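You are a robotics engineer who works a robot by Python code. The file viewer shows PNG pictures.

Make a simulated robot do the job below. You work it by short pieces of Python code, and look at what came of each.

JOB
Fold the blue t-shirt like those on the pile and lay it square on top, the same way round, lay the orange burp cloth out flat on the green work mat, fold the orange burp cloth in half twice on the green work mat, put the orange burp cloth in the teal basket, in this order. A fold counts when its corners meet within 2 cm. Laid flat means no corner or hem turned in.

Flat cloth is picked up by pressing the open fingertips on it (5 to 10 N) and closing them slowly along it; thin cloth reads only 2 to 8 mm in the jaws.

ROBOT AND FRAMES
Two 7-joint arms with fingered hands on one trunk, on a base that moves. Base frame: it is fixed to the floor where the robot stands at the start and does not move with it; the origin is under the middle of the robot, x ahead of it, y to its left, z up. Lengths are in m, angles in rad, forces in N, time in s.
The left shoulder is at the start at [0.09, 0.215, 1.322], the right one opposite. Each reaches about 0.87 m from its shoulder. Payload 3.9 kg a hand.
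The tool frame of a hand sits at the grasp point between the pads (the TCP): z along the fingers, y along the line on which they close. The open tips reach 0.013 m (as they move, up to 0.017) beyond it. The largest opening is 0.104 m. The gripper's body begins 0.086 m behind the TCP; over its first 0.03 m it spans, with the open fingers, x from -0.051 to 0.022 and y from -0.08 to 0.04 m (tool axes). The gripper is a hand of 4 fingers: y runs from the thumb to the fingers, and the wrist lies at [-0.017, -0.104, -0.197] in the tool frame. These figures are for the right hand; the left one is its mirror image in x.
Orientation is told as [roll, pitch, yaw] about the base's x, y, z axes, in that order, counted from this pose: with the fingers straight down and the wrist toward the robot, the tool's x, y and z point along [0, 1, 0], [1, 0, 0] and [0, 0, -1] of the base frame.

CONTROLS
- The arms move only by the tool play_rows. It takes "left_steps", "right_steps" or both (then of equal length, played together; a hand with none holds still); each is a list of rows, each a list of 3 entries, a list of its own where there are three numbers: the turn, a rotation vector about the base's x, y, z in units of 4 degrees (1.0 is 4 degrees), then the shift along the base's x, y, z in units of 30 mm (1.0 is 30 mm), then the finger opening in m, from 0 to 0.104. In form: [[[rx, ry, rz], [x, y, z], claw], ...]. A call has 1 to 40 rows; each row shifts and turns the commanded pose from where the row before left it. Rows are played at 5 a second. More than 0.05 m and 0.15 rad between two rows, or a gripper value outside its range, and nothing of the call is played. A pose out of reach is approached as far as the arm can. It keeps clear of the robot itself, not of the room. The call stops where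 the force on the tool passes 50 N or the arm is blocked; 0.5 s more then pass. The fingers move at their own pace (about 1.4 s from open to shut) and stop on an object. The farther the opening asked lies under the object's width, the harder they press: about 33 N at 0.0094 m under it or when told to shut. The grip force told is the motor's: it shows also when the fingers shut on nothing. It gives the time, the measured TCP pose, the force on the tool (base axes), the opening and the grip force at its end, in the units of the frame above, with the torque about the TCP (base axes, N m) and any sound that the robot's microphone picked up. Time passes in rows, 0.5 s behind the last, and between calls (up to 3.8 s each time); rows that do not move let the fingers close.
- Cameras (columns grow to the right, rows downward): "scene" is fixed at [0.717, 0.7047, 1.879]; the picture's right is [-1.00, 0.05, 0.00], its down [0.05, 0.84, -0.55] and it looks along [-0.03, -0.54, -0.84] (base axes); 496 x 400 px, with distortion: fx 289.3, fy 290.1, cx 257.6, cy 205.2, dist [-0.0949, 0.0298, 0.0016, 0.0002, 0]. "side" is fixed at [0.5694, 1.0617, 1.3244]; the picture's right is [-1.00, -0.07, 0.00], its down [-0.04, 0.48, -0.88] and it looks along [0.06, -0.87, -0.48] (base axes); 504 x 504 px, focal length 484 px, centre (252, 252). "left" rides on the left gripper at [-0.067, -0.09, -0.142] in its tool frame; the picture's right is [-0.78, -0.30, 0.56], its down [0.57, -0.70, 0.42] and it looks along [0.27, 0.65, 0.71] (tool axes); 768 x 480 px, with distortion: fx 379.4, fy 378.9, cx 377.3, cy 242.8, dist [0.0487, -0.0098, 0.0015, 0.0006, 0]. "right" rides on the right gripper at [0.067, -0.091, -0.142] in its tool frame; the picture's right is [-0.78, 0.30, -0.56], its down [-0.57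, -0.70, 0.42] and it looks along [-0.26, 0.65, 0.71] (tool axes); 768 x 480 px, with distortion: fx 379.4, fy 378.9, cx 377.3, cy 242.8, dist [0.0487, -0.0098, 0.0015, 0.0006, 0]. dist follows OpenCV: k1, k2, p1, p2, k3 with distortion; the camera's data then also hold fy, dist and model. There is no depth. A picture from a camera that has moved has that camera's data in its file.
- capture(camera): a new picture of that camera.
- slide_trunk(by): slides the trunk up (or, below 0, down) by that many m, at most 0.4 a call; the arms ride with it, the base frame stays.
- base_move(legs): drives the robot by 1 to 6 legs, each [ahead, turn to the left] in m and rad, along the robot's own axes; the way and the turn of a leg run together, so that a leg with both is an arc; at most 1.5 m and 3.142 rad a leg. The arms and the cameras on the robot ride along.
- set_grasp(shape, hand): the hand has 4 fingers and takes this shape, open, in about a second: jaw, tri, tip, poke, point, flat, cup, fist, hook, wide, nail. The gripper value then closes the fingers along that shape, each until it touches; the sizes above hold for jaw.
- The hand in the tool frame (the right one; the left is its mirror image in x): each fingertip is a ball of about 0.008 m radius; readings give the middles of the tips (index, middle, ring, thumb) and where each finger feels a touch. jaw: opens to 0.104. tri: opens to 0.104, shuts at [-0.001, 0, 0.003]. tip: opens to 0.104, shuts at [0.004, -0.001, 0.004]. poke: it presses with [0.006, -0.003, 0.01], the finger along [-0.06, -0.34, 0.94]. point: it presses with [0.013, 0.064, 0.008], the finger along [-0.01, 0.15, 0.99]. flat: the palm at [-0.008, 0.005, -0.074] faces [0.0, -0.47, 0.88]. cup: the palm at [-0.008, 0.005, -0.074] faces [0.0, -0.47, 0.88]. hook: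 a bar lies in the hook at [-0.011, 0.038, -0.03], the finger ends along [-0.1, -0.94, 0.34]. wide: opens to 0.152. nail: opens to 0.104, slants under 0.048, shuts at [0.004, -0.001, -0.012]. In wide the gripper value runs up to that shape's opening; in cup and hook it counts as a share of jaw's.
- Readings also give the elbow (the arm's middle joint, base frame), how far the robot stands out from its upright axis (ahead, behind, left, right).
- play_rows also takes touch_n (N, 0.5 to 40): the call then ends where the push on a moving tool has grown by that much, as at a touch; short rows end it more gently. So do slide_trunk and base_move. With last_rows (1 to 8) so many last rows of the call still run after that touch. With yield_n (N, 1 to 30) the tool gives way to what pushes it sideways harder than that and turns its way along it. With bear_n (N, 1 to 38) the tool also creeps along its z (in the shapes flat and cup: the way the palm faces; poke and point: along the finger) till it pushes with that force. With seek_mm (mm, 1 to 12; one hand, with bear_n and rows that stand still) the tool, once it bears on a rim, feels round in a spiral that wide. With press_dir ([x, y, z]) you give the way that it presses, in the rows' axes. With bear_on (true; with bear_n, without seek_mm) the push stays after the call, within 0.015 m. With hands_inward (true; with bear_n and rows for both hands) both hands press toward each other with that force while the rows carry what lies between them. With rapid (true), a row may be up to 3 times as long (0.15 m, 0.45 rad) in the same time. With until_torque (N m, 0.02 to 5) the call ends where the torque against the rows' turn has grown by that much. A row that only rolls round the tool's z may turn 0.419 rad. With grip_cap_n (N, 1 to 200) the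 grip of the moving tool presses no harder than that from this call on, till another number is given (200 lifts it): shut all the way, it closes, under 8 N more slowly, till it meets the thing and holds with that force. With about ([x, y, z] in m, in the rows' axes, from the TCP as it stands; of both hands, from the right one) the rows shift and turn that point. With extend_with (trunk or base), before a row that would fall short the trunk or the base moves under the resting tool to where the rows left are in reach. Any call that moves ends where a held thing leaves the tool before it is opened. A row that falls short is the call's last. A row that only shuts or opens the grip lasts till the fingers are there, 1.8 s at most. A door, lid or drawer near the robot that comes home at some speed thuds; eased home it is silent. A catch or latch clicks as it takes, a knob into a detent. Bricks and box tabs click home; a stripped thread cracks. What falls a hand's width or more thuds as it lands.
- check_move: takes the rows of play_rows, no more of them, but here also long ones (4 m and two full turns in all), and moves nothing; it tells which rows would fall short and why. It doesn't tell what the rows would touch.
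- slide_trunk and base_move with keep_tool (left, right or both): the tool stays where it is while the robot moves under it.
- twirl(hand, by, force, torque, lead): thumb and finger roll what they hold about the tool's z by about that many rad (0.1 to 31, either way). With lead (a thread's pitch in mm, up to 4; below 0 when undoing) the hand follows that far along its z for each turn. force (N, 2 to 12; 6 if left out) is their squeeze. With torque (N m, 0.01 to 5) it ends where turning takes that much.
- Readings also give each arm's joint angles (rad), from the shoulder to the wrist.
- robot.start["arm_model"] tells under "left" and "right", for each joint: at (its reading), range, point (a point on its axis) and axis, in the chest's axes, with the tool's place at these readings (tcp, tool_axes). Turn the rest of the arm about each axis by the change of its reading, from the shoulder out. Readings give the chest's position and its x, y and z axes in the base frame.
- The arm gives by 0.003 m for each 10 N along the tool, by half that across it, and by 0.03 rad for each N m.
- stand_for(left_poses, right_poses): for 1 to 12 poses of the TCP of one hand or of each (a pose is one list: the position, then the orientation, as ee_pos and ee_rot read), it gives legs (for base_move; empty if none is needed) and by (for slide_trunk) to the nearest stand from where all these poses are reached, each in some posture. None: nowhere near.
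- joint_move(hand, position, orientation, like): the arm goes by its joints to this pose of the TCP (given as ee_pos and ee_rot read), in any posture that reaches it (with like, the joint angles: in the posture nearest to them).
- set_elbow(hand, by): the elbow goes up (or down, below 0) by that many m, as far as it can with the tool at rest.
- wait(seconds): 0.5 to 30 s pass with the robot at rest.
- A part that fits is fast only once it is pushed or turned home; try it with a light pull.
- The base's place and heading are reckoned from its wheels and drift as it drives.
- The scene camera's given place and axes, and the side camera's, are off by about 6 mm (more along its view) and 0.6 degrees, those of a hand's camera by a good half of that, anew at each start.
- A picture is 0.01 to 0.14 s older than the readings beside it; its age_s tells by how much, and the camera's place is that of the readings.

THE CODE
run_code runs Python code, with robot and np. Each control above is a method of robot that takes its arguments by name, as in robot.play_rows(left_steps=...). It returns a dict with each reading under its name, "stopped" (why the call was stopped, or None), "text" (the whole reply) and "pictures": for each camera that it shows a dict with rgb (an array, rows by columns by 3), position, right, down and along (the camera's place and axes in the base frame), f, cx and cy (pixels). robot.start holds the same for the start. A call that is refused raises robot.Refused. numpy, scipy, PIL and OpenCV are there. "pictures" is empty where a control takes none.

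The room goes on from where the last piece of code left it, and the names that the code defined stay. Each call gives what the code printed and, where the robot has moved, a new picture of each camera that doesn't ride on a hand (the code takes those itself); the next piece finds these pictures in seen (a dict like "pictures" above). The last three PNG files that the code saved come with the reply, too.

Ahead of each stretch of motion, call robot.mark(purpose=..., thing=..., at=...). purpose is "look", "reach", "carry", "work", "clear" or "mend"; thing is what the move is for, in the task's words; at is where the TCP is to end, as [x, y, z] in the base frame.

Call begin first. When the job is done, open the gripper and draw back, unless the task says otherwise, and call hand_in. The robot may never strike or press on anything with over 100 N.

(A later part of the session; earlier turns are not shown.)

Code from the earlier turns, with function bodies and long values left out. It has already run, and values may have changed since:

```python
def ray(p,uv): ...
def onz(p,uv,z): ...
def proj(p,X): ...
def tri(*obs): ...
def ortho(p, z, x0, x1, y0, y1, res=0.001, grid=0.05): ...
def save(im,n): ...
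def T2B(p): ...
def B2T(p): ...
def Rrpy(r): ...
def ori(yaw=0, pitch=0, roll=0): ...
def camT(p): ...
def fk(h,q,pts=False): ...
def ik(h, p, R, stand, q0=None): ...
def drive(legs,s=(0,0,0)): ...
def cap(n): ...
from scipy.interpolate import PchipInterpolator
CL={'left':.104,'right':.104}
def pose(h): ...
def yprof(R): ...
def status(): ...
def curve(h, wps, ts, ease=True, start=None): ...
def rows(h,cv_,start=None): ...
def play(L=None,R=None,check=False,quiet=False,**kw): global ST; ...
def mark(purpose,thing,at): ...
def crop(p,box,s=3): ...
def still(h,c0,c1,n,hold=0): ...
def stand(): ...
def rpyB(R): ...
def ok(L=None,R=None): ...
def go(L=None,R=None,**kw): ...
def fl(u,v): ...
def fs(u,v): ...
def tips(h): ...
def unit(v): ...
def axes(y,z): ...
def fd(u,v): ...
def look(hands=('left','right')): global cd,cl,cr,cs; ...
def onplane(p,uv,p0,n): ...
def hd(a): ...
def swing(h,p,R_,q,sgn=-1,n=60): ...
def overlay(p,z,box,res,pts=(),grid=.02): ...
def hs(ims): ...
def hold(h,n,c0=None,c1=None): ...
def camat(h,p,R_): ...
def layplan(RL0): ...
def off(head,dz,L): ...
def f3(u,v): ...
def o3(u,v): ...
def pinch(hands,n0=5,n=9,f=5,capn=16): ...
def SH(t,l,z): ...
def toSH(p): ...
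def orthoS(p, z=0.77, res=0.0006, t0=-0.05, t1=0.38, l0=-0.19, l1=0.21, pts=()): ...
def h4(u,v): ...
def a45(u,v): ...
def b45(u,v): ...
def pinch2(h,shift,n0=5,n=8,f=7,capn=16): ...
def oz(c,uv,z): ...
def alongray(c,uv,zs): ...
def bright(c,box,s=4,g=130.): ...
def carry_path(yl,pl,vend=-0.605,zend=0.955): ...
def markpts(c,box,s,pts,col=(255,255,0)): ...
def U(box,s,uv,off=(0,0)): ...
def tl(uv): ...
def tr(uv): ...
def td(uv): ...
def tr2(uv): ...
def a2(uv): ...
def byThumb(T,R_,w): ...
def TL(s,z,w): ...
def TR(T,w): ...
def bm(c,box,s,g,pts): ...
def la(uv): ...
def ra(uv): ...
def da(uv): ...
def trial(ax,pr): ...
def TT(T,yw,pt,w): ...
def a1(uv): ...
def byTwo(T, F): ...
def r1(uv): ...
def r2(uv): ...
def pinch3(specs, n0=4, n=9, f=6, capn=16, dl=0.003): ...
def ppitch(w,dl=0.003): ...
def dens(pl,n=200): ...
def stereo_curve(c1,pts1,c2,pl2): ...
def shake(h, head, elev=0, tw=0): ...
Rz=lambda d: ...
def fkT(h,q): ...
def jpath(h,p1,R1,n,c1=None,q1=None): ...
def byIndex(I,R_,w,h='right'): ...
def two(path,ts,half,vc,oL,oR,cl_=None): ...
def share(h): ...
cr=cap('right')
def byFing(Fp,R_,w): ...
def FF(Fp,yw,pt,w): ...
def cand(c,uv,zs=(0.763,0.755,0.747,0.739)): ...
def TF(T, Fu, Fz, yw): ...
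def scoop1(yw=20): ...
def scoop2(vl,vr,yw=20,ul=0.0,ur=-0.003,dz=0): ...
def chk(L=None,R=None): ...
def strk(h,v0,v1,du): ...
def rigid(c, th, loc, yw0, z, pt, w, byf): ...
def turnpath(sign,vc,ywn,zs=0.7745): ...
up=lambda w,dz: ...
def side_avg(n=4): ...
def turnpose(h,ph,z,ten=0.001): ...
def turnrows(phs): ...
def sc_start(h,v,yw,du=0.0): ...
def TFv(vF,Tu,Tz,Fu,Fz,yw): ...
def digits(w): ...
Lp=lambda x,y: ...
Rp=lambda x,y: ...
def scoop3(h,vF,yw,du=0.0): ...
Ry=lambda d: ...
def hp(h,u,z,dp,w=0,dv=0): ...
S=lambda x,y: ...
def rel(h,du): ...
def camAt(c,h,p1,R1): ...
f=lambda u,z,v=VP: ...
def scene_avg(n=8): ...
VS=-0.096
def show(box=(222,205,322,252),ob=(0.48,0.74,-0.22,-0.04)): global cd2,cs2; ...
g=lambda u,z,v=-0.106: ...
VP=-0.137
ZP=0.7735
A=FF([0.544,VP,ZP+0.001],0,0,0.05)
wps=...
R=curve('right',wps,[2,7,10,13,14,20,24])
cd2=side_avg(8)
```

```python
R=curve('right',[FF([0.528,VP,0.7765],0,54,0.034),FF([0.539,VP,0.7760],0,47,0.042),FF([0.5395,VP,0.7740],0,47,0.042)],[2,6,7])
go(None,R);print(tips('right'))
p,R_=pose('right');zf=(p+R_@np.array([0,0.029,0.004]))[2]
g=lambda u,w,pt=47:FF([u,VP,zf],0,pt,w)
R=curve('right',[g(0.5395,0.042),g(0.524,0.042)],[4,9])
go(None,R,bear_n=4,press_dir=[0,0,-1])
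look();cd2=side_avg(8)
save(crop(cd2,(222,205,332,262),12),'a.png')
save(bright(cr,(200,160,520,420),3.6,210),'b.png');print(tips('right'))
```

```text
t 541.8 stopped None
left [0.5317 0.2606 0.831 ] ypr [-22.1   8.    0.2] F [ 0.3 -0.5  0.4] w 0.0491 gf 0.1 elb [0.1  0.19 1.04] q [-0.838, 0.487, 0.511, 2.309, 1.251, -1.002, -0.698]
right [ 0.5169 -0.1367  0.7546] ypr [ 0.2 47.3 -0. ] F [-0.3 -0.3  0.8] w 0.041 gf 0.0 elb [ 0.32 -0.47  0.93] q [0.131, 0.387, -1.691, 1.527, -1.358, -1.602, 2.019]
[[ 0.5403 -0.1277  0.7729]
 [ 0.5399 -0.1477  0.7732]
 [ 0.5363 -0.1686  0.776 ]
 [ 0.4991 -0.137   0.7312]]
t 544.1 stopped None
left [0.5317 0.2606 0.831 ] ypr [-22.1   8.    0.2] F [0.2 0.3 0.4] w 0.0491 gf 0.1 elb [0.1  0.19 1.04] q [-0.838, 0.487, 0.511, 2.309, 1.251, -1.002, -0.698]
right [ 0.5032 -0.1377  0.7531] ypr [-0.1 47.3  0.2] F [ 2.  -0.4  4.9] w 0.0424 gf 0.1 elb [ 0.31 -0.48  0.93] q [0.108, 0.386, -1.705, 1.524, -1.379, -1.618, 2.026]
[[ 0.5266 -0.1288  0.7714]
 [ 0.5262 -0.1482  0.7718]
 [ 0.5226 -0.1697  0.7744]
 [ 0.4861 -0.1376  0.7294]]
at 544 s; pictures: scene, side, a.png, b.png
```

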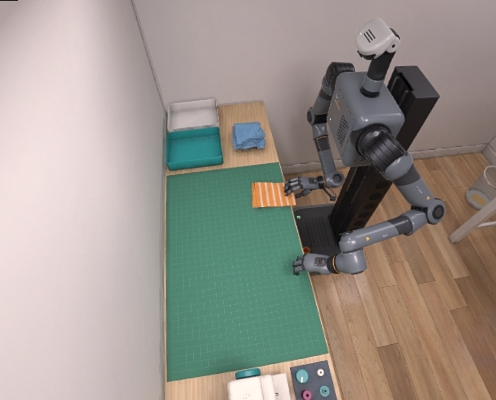

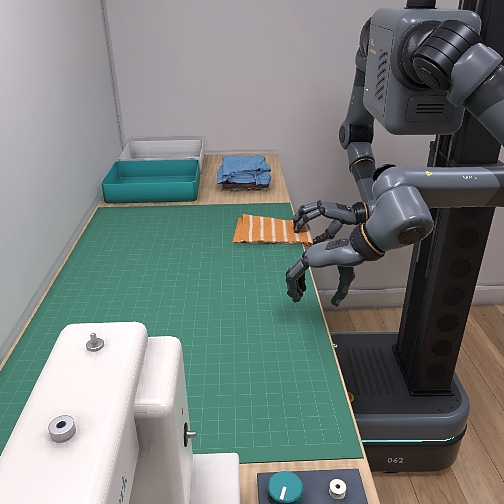

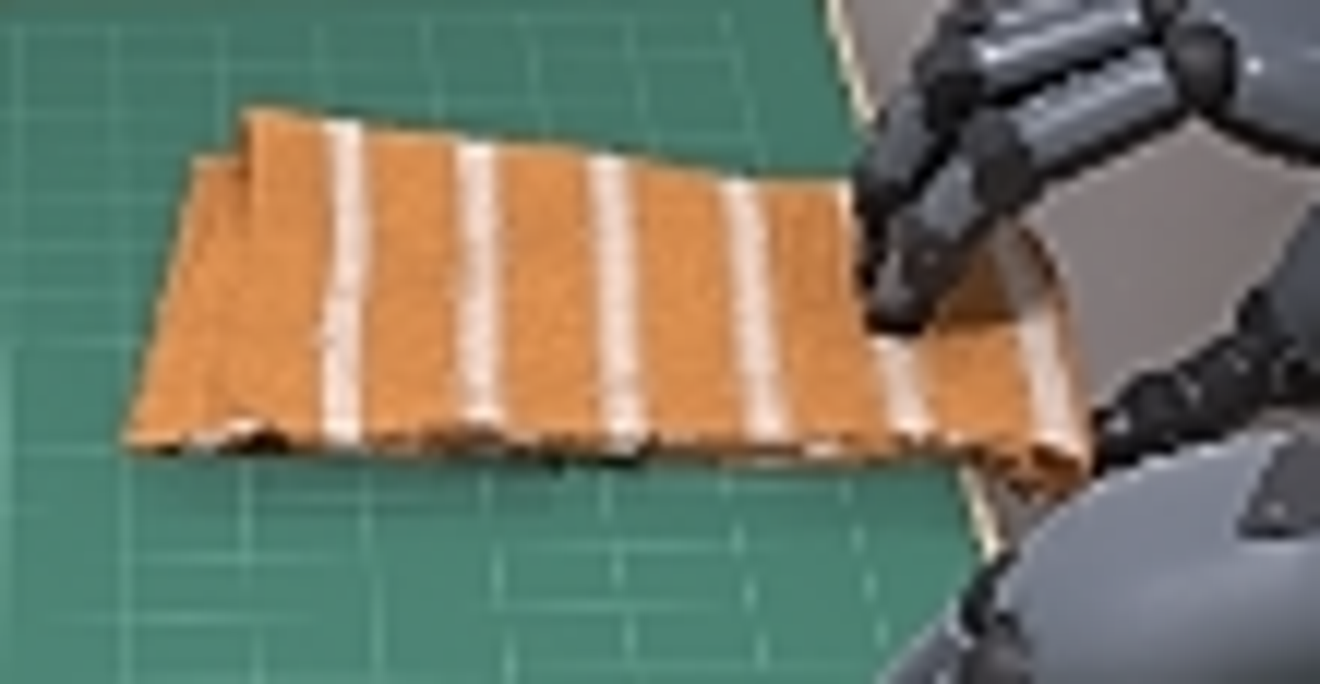

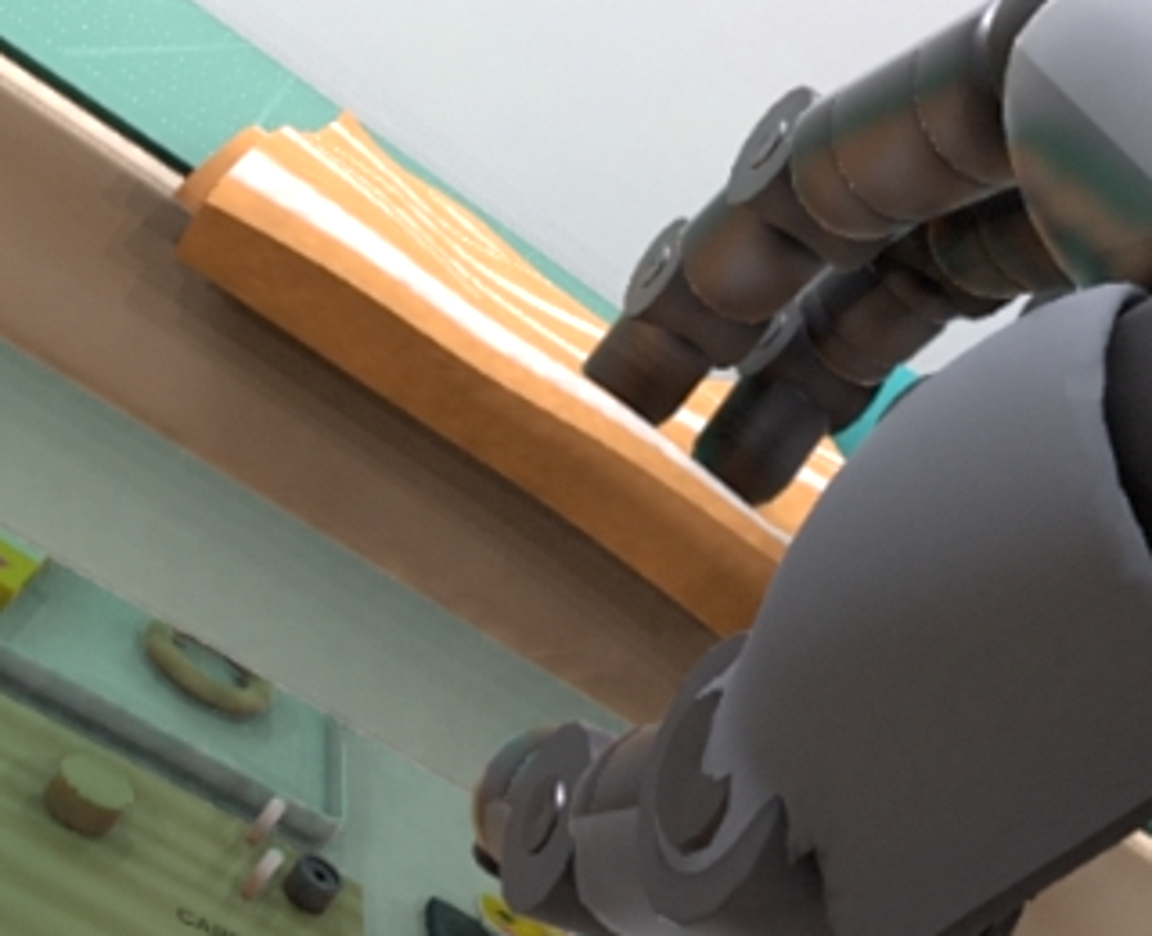

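```python
p,R_=pose('right');F0=p+R_@np.array([0,CL['right']/2+0.008,0.004]);print(F0)
Tp=PchipInterpolator([0,4,7,10,13],[[0.486,0.7304],[0.501,0.738],[0.5045,0.751],[0.5055,0.761],[0.509,0.768]])
R=[TF([Tp(k)[0],VP,Tp(k)[1]],F0[0]-0.001*k/13,F0[2],0) for k in range(1,14)]
last=FF([F0[0]-0.001,VP,F0[2]],0,18,0);R+=[last]*4
for r in R: print(yprof(r[1])[1],round(r[2],4),*[x.round(4) for x in digits(r)])
mark('reach','orange burp cloth',last[0])
go(None,R,bear_n=4,press_dir=[0,0,-1],grip_cap_n=18)
look();cd2=side_avg(8)
save(crop(cd2,(222,205,332,262),12),'a.png')
save(bright(cr,(200,120,520,380),3.6,220),'b.png');print(tips('right'))
```

```text
[ 0.5258 -0.1377  0.7717]
50.8 0.0372 [ 0.491  -0.137   0.7314] [ 0.5261 -0.137   0.7714]
53.5 0.0331 [ 0.4952 -0.137   0.7331] [ 0.5261 -0.137   0.7714]
55.3 0.0292 [ 0.4987 -0.137   0.7354] [ 0.526  -0.137   0.7714]
56.0 0.0257 [ 0.501 -0.137  0.738] [ 0.5259 -0.137   0.7714]
54.9 0.0217 [ 0.5026 -0.137   0.7417] [ 0.5258 -0.137   0.7714]
51.9 0.0171 [ 0.5037 -0.137   0.7466] [ 0.5258 -0.137   0.7714]
47.8 0.0133 [ 0.5045 -0.137   0.751 ] [ 0.5257 -0.137   0.7714]
43.2 0.0105 [ 0.5049 -0.137   0.7547] [ 0.5256 -0.137   0.7714]
37.9 0.0082 [ 0.5051 -0.137   0.758 ] [ 0.5255 -0.137   0.7713]
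32.5 0.0063 [ 0.5055 -0.137   0.761 ] [ 0.5253 -0.137   0.7713]
27.6 0.0043 [ 0.5063 -0.137   0.7636] [ 0.5252 -0.137   0.7713]
22.9 0.0023 [ 0.5075 -0.137   0.766 ] [ 0.5251 -0.137   0.7712]
18.4 0.0002 [ 0.509 -0.137  0.768] [ 0.525  -0.137   0.7712]
18.0 0 [ 0.509  -0.137   0.7686] [ 0.5248 -0.137   0.7717]
18.0 0 [ 0.509  -0.137   0.7686] [ 0.5248 -0.137   0.7717]
18.0 0 [ 0.509  -0.137   0.7686] [ 0.5248 -0.137   0.7717]
18.0 0 [ 0.509  -0.137   0.7686] [ 0.5248 -0.137   0.7717]
t 548.0 stopped None
left [0.5316 0.2606 0.8311] ypr [-22.1   8.    0.2] F [-0.4 -0.5  0.4] w 0.0491 gf 0.0 elb [0.1  0.19 1.04] q [-0.838, 0.487, 0.511, 2.309, 1.251, -1.002, -0.698]
right [ 0.5148 -0.1364  0.7745] ypr [-0.  17.8 -0.4] F [ 1.8 -1.6  5.3] w 0.0063 gf 17.7 elb [ 0.3  -0.49  0.93] q [0.045, 0.442, -1.522, 1.941, -0.895, -1.482, 1.587]
[[ 0.5255 -0.1285  0.7735]
 [ 0.5267 -0.1475  0.7754]
 [ 0.5199 -0.1658  0.7773]
 [ 0.5104 -0.1356  0.7725]]
at 548 s; pictures: scene, side, a.png, b.png
```

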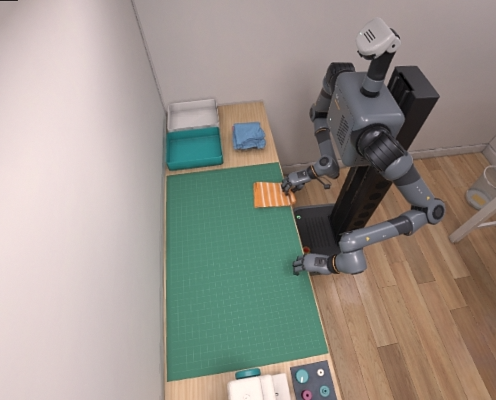

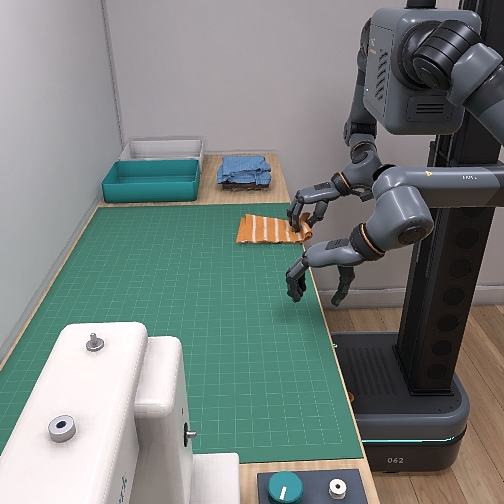

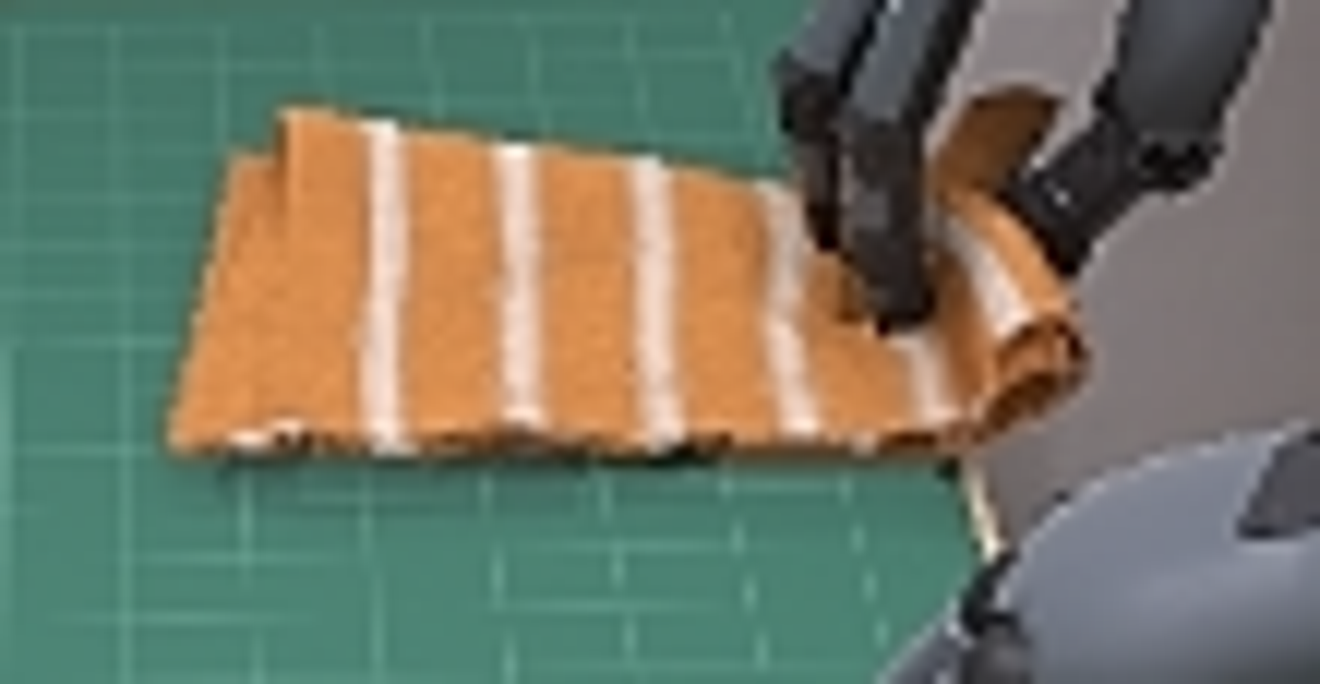

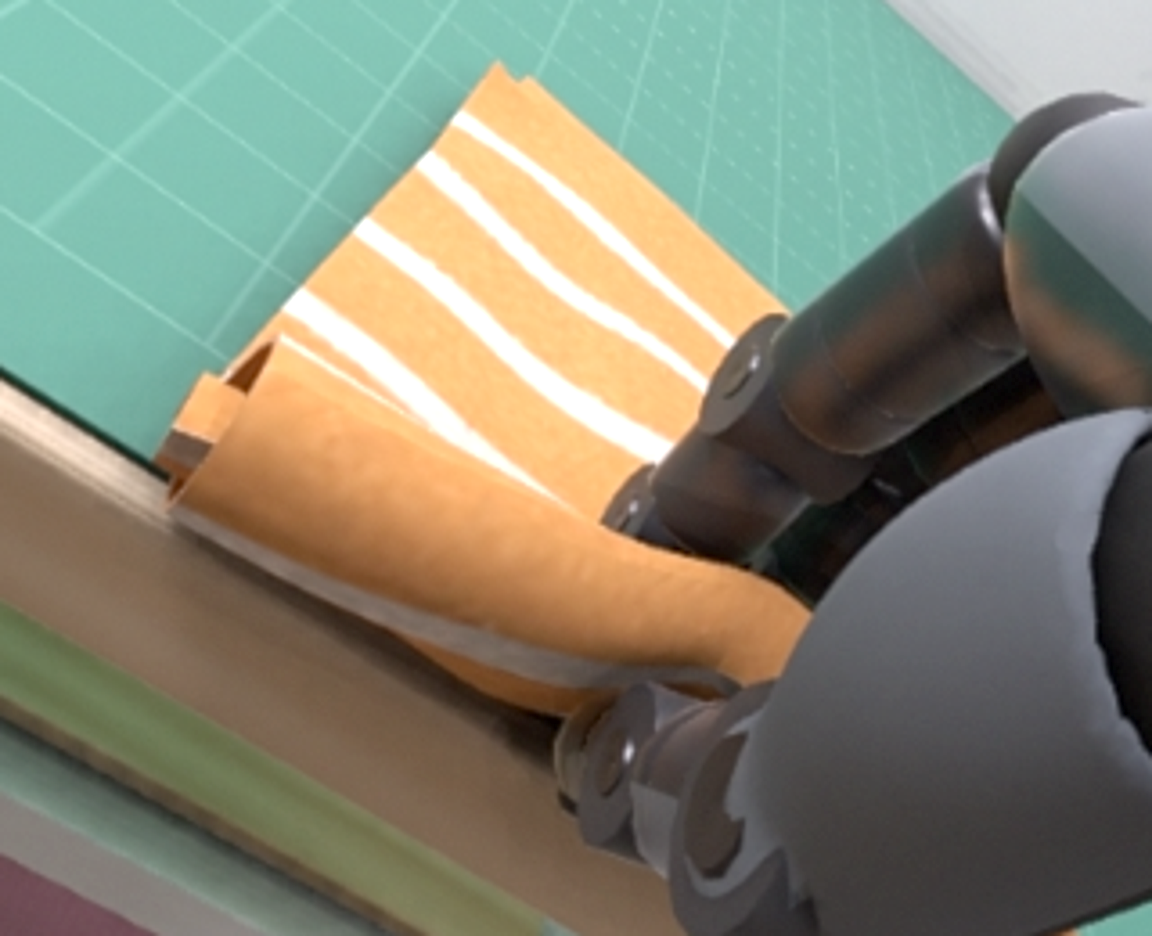

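```python
wps=[(np.array([0.528,VP,0.815]),ori(0,20),0),(np.array([0.58,VP,0.882]),ori(0,17),0),(np.array([0.655,VP-0.003,0.94]),ori(0,10),0),(np.array([0.73,-0.17,1.0]),ori(0,6),0)]
R=curve('right',wps,[4,8,12,17])
mark('carry','orange burp cloth',[0.87,-0.475,0.80])
go(None,R)
look();cd2=side_avg(8);cs2=scene_avg(4)
c_=proj(cd2,pose('right')[0])[0];print(c_)
save(crop(cd2,(int(c_[0])-40,int(c_[1])-25,int(c_[0])+40,int(c_[1])+85),10),'a.png')
save(cr['rgb'],'b.png');save(crop(cs2,(155,115,235,180),14),'c.png');print(tips('right'))
```

```text
t 551.8 stopped None
left [0.5318 0.2605 0.8311] ypr [-22.1   8.    0.2] F [ 0.  -0.8  0.5] w 0.0491 gf 0.1 elb [0.1  0.19 1.04] q [-0.838, 0.487, 0.511, 2.309, 1.251, -1.002, -0.698]
right [ 0.7314 -0.1702  0.9971] ypr [-0.1  6.   0.2] F [ 0.7 -0.2  0.1] w 0.0052 gf 17.9 elb [ 0.46 -0.43  0.97] q [0.559, 0.232, -0.808, 2.089, -0.033, -1.815, 0.951]
[214.2091 140.1783]
[[ 0.7417 -0.1623  0.994 ]
 [ 0.7405 -0.1812  0.9958]
 [ 0.737  -0.1996  0.9985]
 [ 0.7267 -0.1694  0.996 ]]
at 554 s; pictures: scene, side, a.png, b.png, c.png
```

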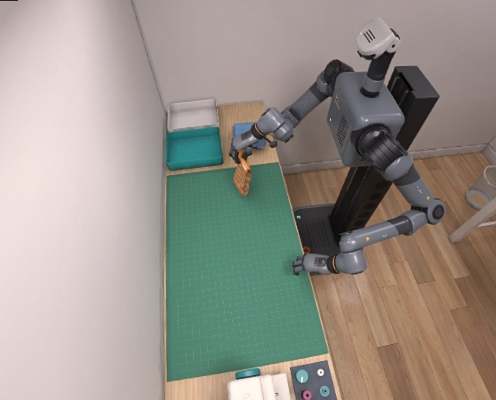

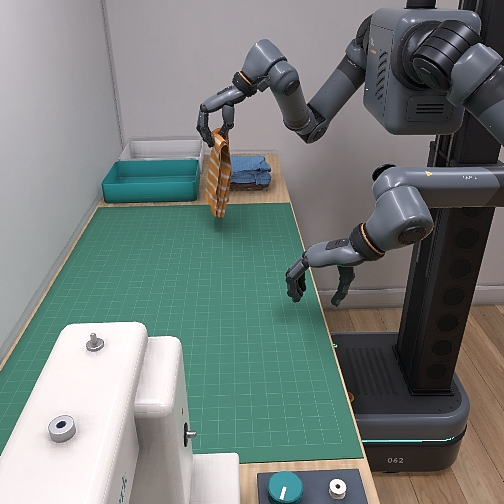

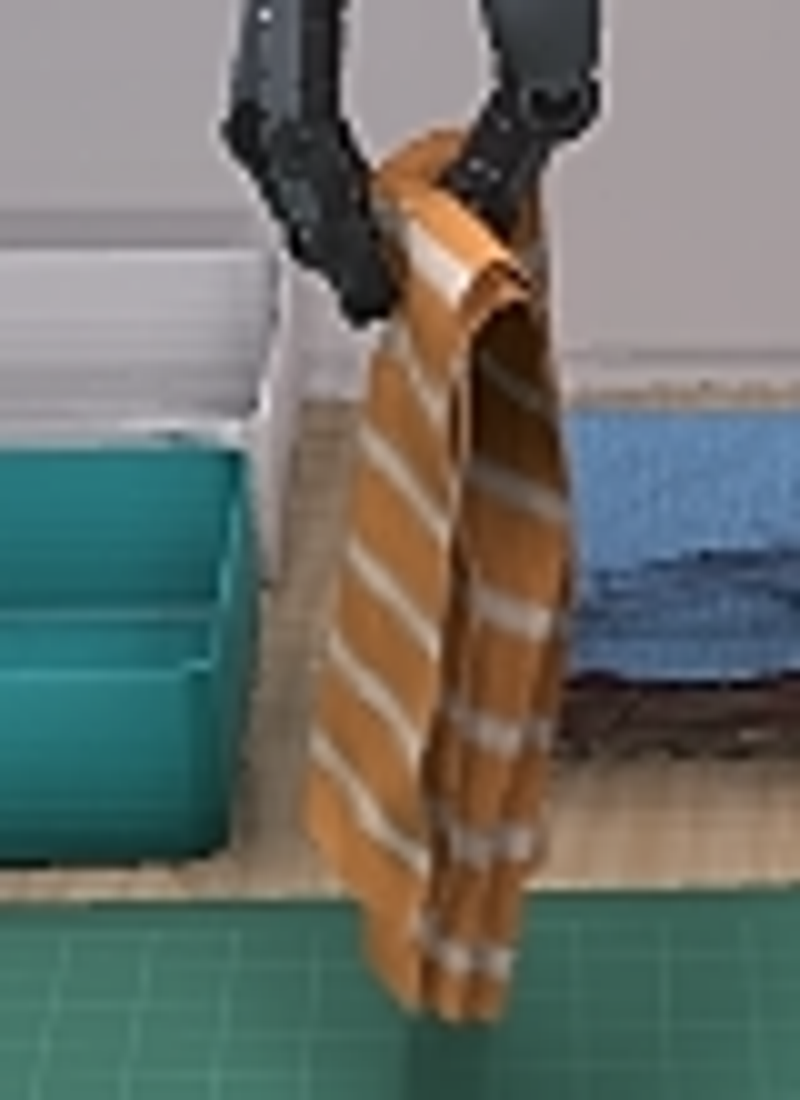

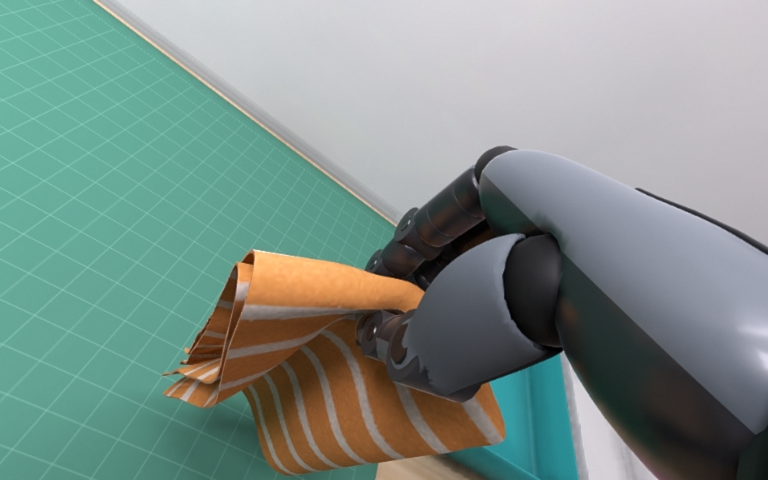

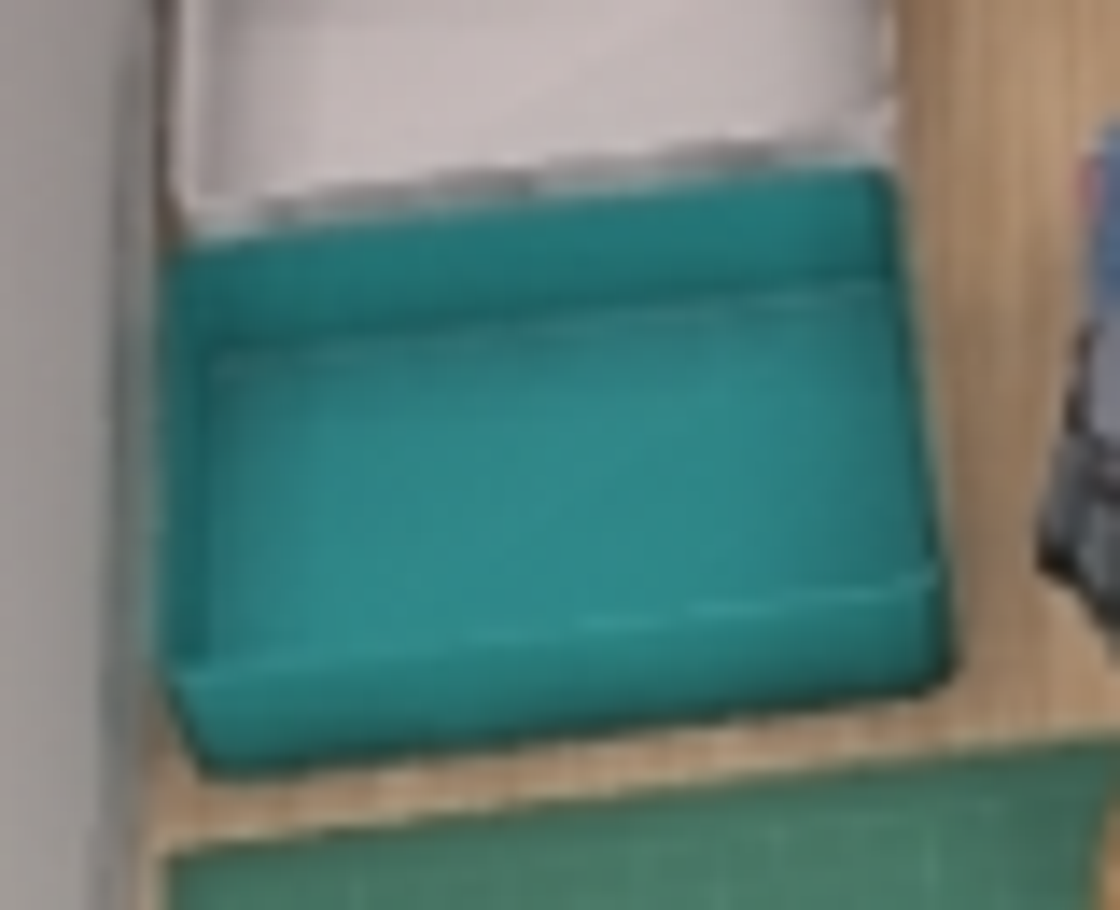

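```python
save(crop(cr,(150,240,400,480),4.4),'a.png')
save(crop(cs2,(222,135,267,200),16),'b.png')
Cs=lambda x,y:np.array([155+x/14-.5,115+y/14-.5])
for n,uv,z in [('floor far/right',(205,345),0.765),('floor near/right',(890,275),0.765),('base far/left',(205,778),0.76),('base near/left',(955,685),0.76),('rim far/left',(170,680),0.825),('rim near/left',(940,575),0.825),('rim far/right',(170,250),0.825),('rim near/right',(890,168),0.825)]:
    print(n,oz(cs2,Cs(*uv),z))
print(tri((cs2,Cs(940,575)),(cd2,np.array([95+995/10-.5,150+315/10-.5]))),tri((cs2,Cs(170,680)),(cd2,np.array([95+68/10-.5,150+335/10-.5]))))
for uv in [(563,345),(570,400),(580,455),(555,470)]: print(oz(cr,np.array(uv,float),0.825))
```

```text
floor far/right [ 1.0813 -0.5963  0.765 ]
floor near/right [ 0.812 -0.588  0.765]
base far/left [ 1.0797 -0.3769  0.76  ]
base near/left [ 0.8065 -0.3749  0.76  ]
rim far/left [ 1.0755 -0.3658  0.825 ]
rim near/left [ 0.8059 -0.3687  0.825 ]
rim far/right [ 1.0797 -0.5848  0.825 ]
rim near/right [ 0.8059 -0.5814  0.825 ]
(array([ 0.8057, -0.3769,  0.8164]), [array([ 0.1, -0. ]), array([-0.2,  0. ])]) (array([ 1.0788, -0.3758,  0.8142]), [array([-0.1,  0. ]), array([ 0.1, -0. ])])
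[ 1.0287 -0.5868  0.825 ]
[ 0.9366 -0.5843  0.825 ]
[ 0.866  -0.5883  0.825 ]
[ 0.8273 -0.5348  0.825 ]
at 554 s; pictures: a.png, b.png
```

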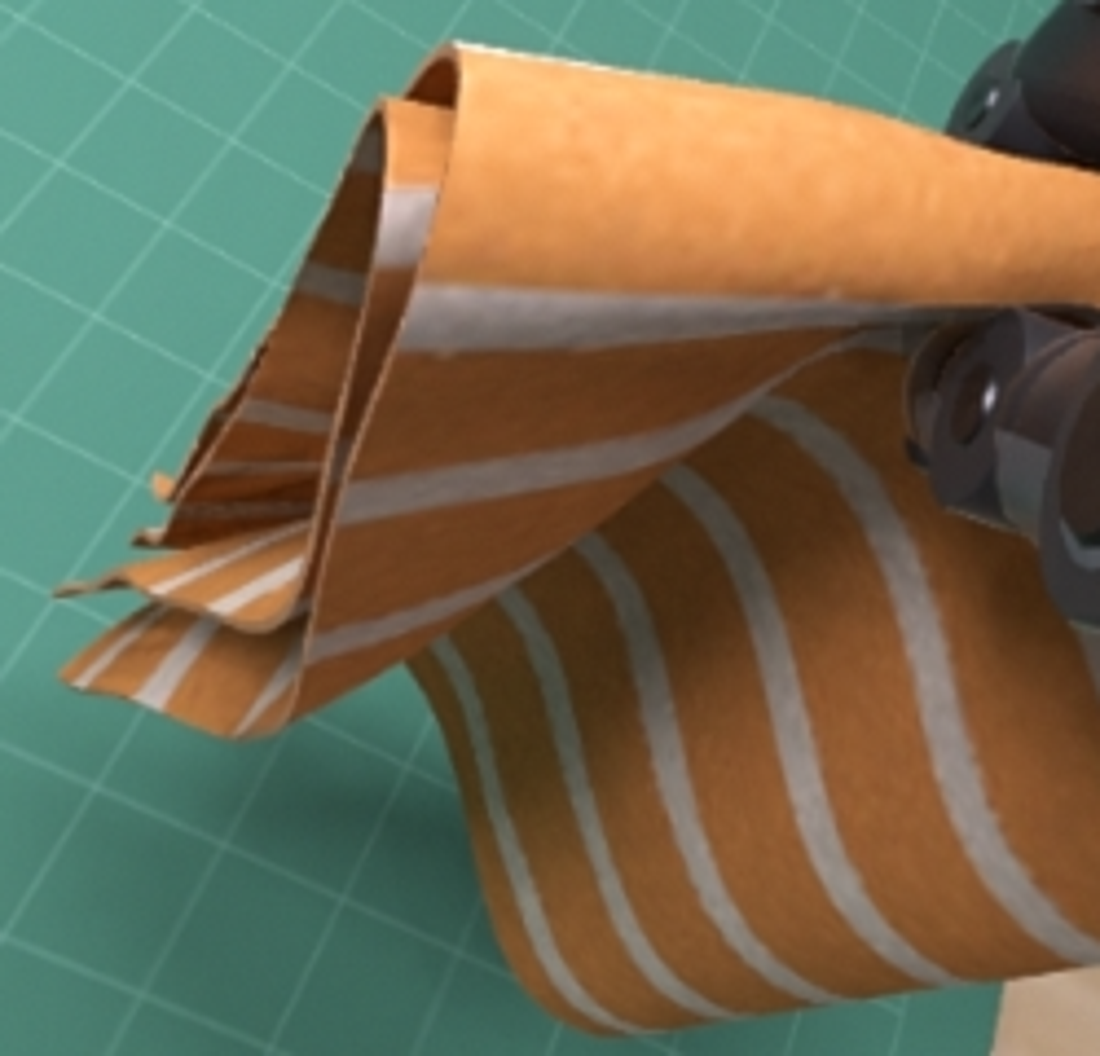

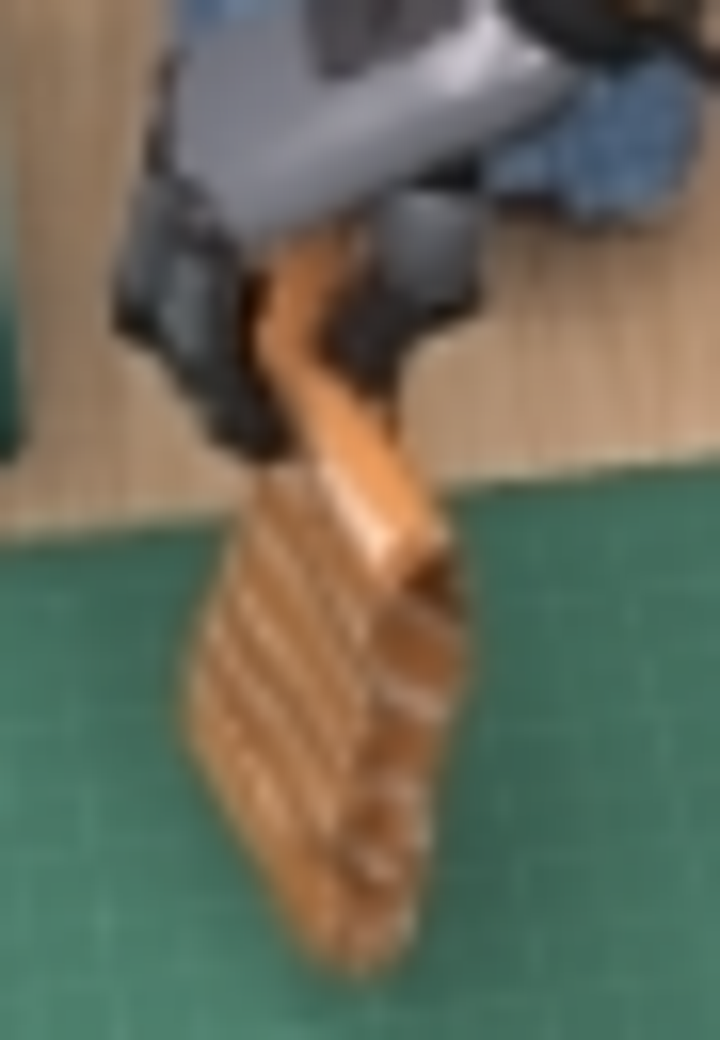

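```python
VB=-0.485
wps=[(np.array([0.86,-0.32,1.022]),ori(0,9),0),(np.array([0.985,-0.46,1.015]),ori(0,13),0),(np.array([1.03,VB,0.975]),ori(0,14),0),(np.array([1.035,VB,0.94]),ori(0,14),0),(np.array([0.995,VB,0.888]),ori(0,10),0)]
R=curve('right',wps,[7,14,19,23,30])
rest=[(np.array([0.945,VB,0.835]),ori(0,4),0),(np.array([0.905,VB,0.795]),ori(0,0),0),(np.array([0.908,VB,0.79]),ori(0,-15),0)]
print(chk(None,R+rest))
mark('carry','orange burp cloth',[0.905,VB,0.79])
go(None,R)
look();cd2=side_avg(8);cs2=scene_avg(4)
save(crop(cd2,(90,115,215,212),9),'a.png')
save(cr['rgb'],'b.png');save(crop(cs2,(155,105,235,180),12),'c.png');print(tips('right'))
```

```text
every row is in reach
t 560.3 stopped None
left [0.5318 0.2605 0.8311] ypr [-22.1   8.    0.2] F [0.3 0.2 0.7] w 0.0491 gf 0.1 elb [0.1  0.19 1.04] q [-0.838, 0.487, 0.511, 2.309, 1.251, -1.002, -0.698]
right [ 0.9934 -0.4859  0.8869] ypr [0.1 9.9 0.2] F [ 0.2  0.9 -0.2] w 0.0052 gf 17.7 elb [ 0.51 -0.5   1.04] q [0.74, 0.485, -0.339, 1.066, 0.464, -0.874, 0.272]
[[ 1.0039 -0.478   0.8845]
 [ 1.0026 -0.4969  0.8862]
 [ 0.9989 -0.5153  0.8887]
 [ 0.9888 -0.4851  0.8855]]
at 561 s; pictures: scene, side, a.png, b.png, c.png
```

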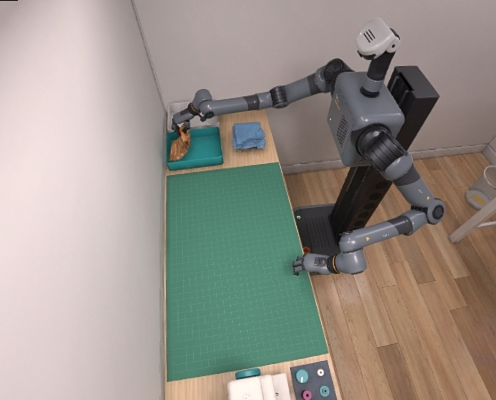

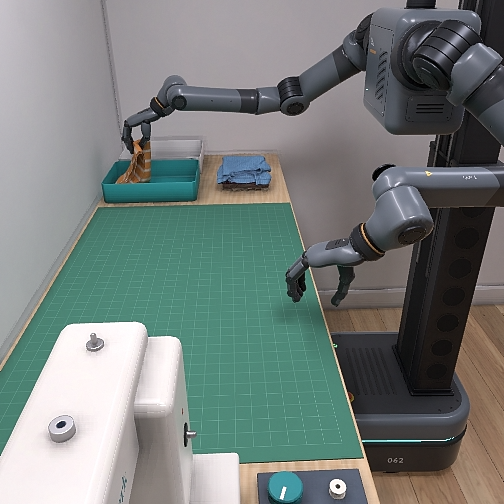

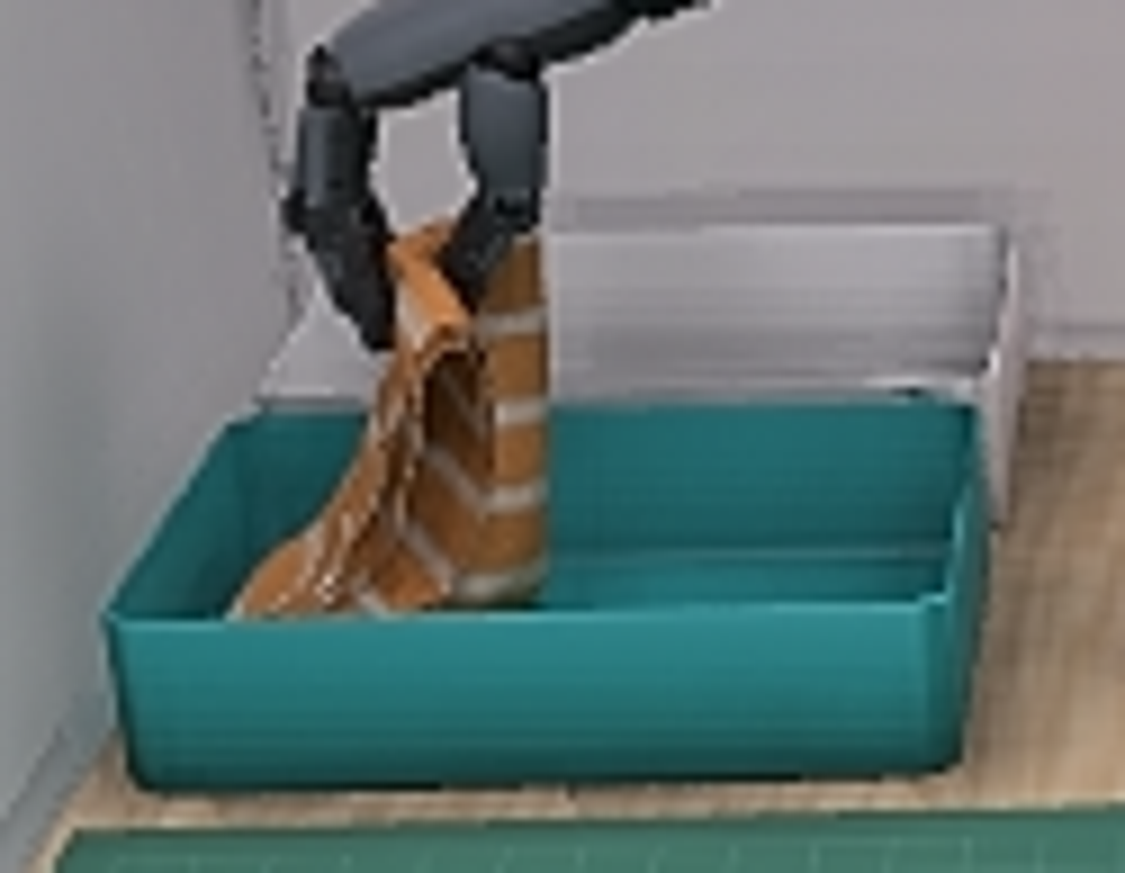

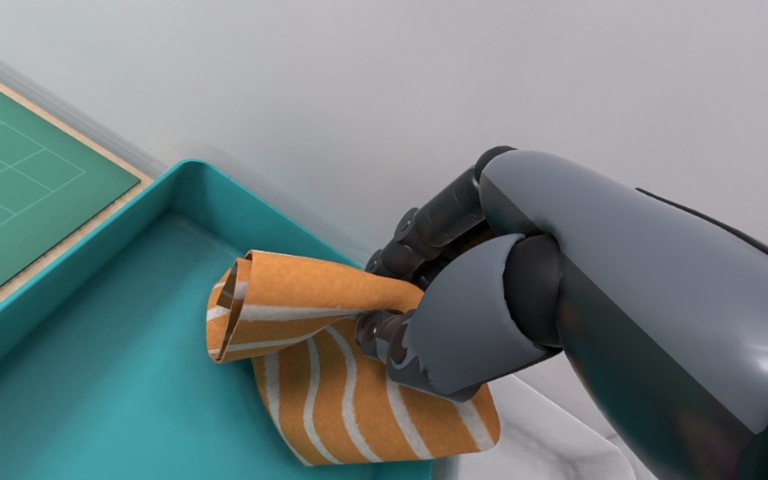

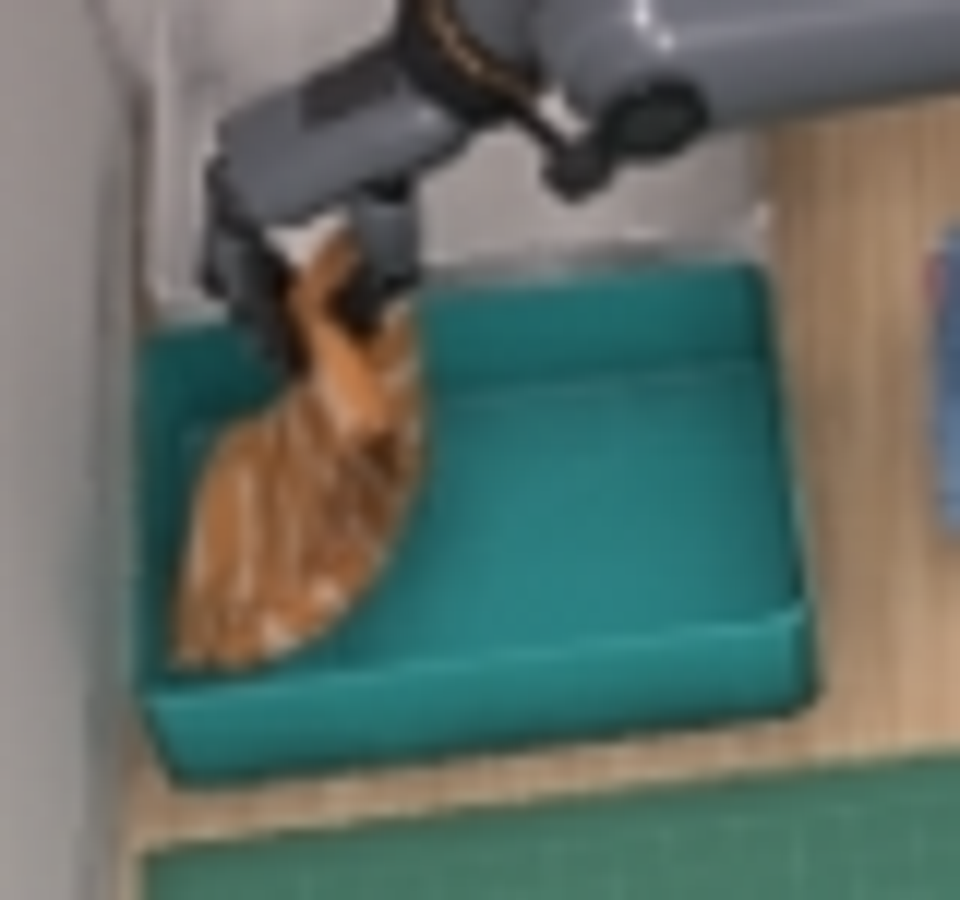

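```python
wps=[(np.array([0.95,VB,0.842]),ori(0,5),0),(np.array([0.912,VB,0.808]),ori(0,0),0),(np.array([0.892,VB,0.795]),ori(0,-3),0)]
R=curve('right',wps,[5,10,14])
go(None,R)
look();cd2=side_avg(8);cs2=scene_avg(6)
save(overlay(cr,0.776,(0.80,1.10,-0.60,-0.37),0.0003,pts=tips('right')),'a.png')
save(cr['rgb'],'b.png');save(crop(cs2,(160,120,230,175),16),'c.png');print(tips('right'))
```

```text
t 563.8 stopped None
left [0.5319 0.2606 0.831 ] ypr [-22.1   8.    0.2] F [ 0.  -0.9 -0.5] w 0.0491 gf 0.1 elb [0.1  0.19 1.04] q [-0.838, 0.487, 0.511, 2.309, 1.251, -1.002, -0.698]
right [ 0.8919 -0.4824  0.795 ] ypr [-0.1 -3.4 -0.5] F [0.5 0.5 1.3] w 0.0049 gf 18.5 elb [ 0.45 -0.52  1.  ] q [0.494, 0.518, -0.367, 1.295, 0.464, -1.047, 0.319]
[[ 0.9015 -0.4746  0.7902]
 [ 0.9006 -0.4935  0.7924]
 [ 0.8976 -0.5118  0.7958]
 [ 0.8871 -0.4816  0.7947]]
at 564 s; pictures: scene, side, a.png, b.png, c.png
```

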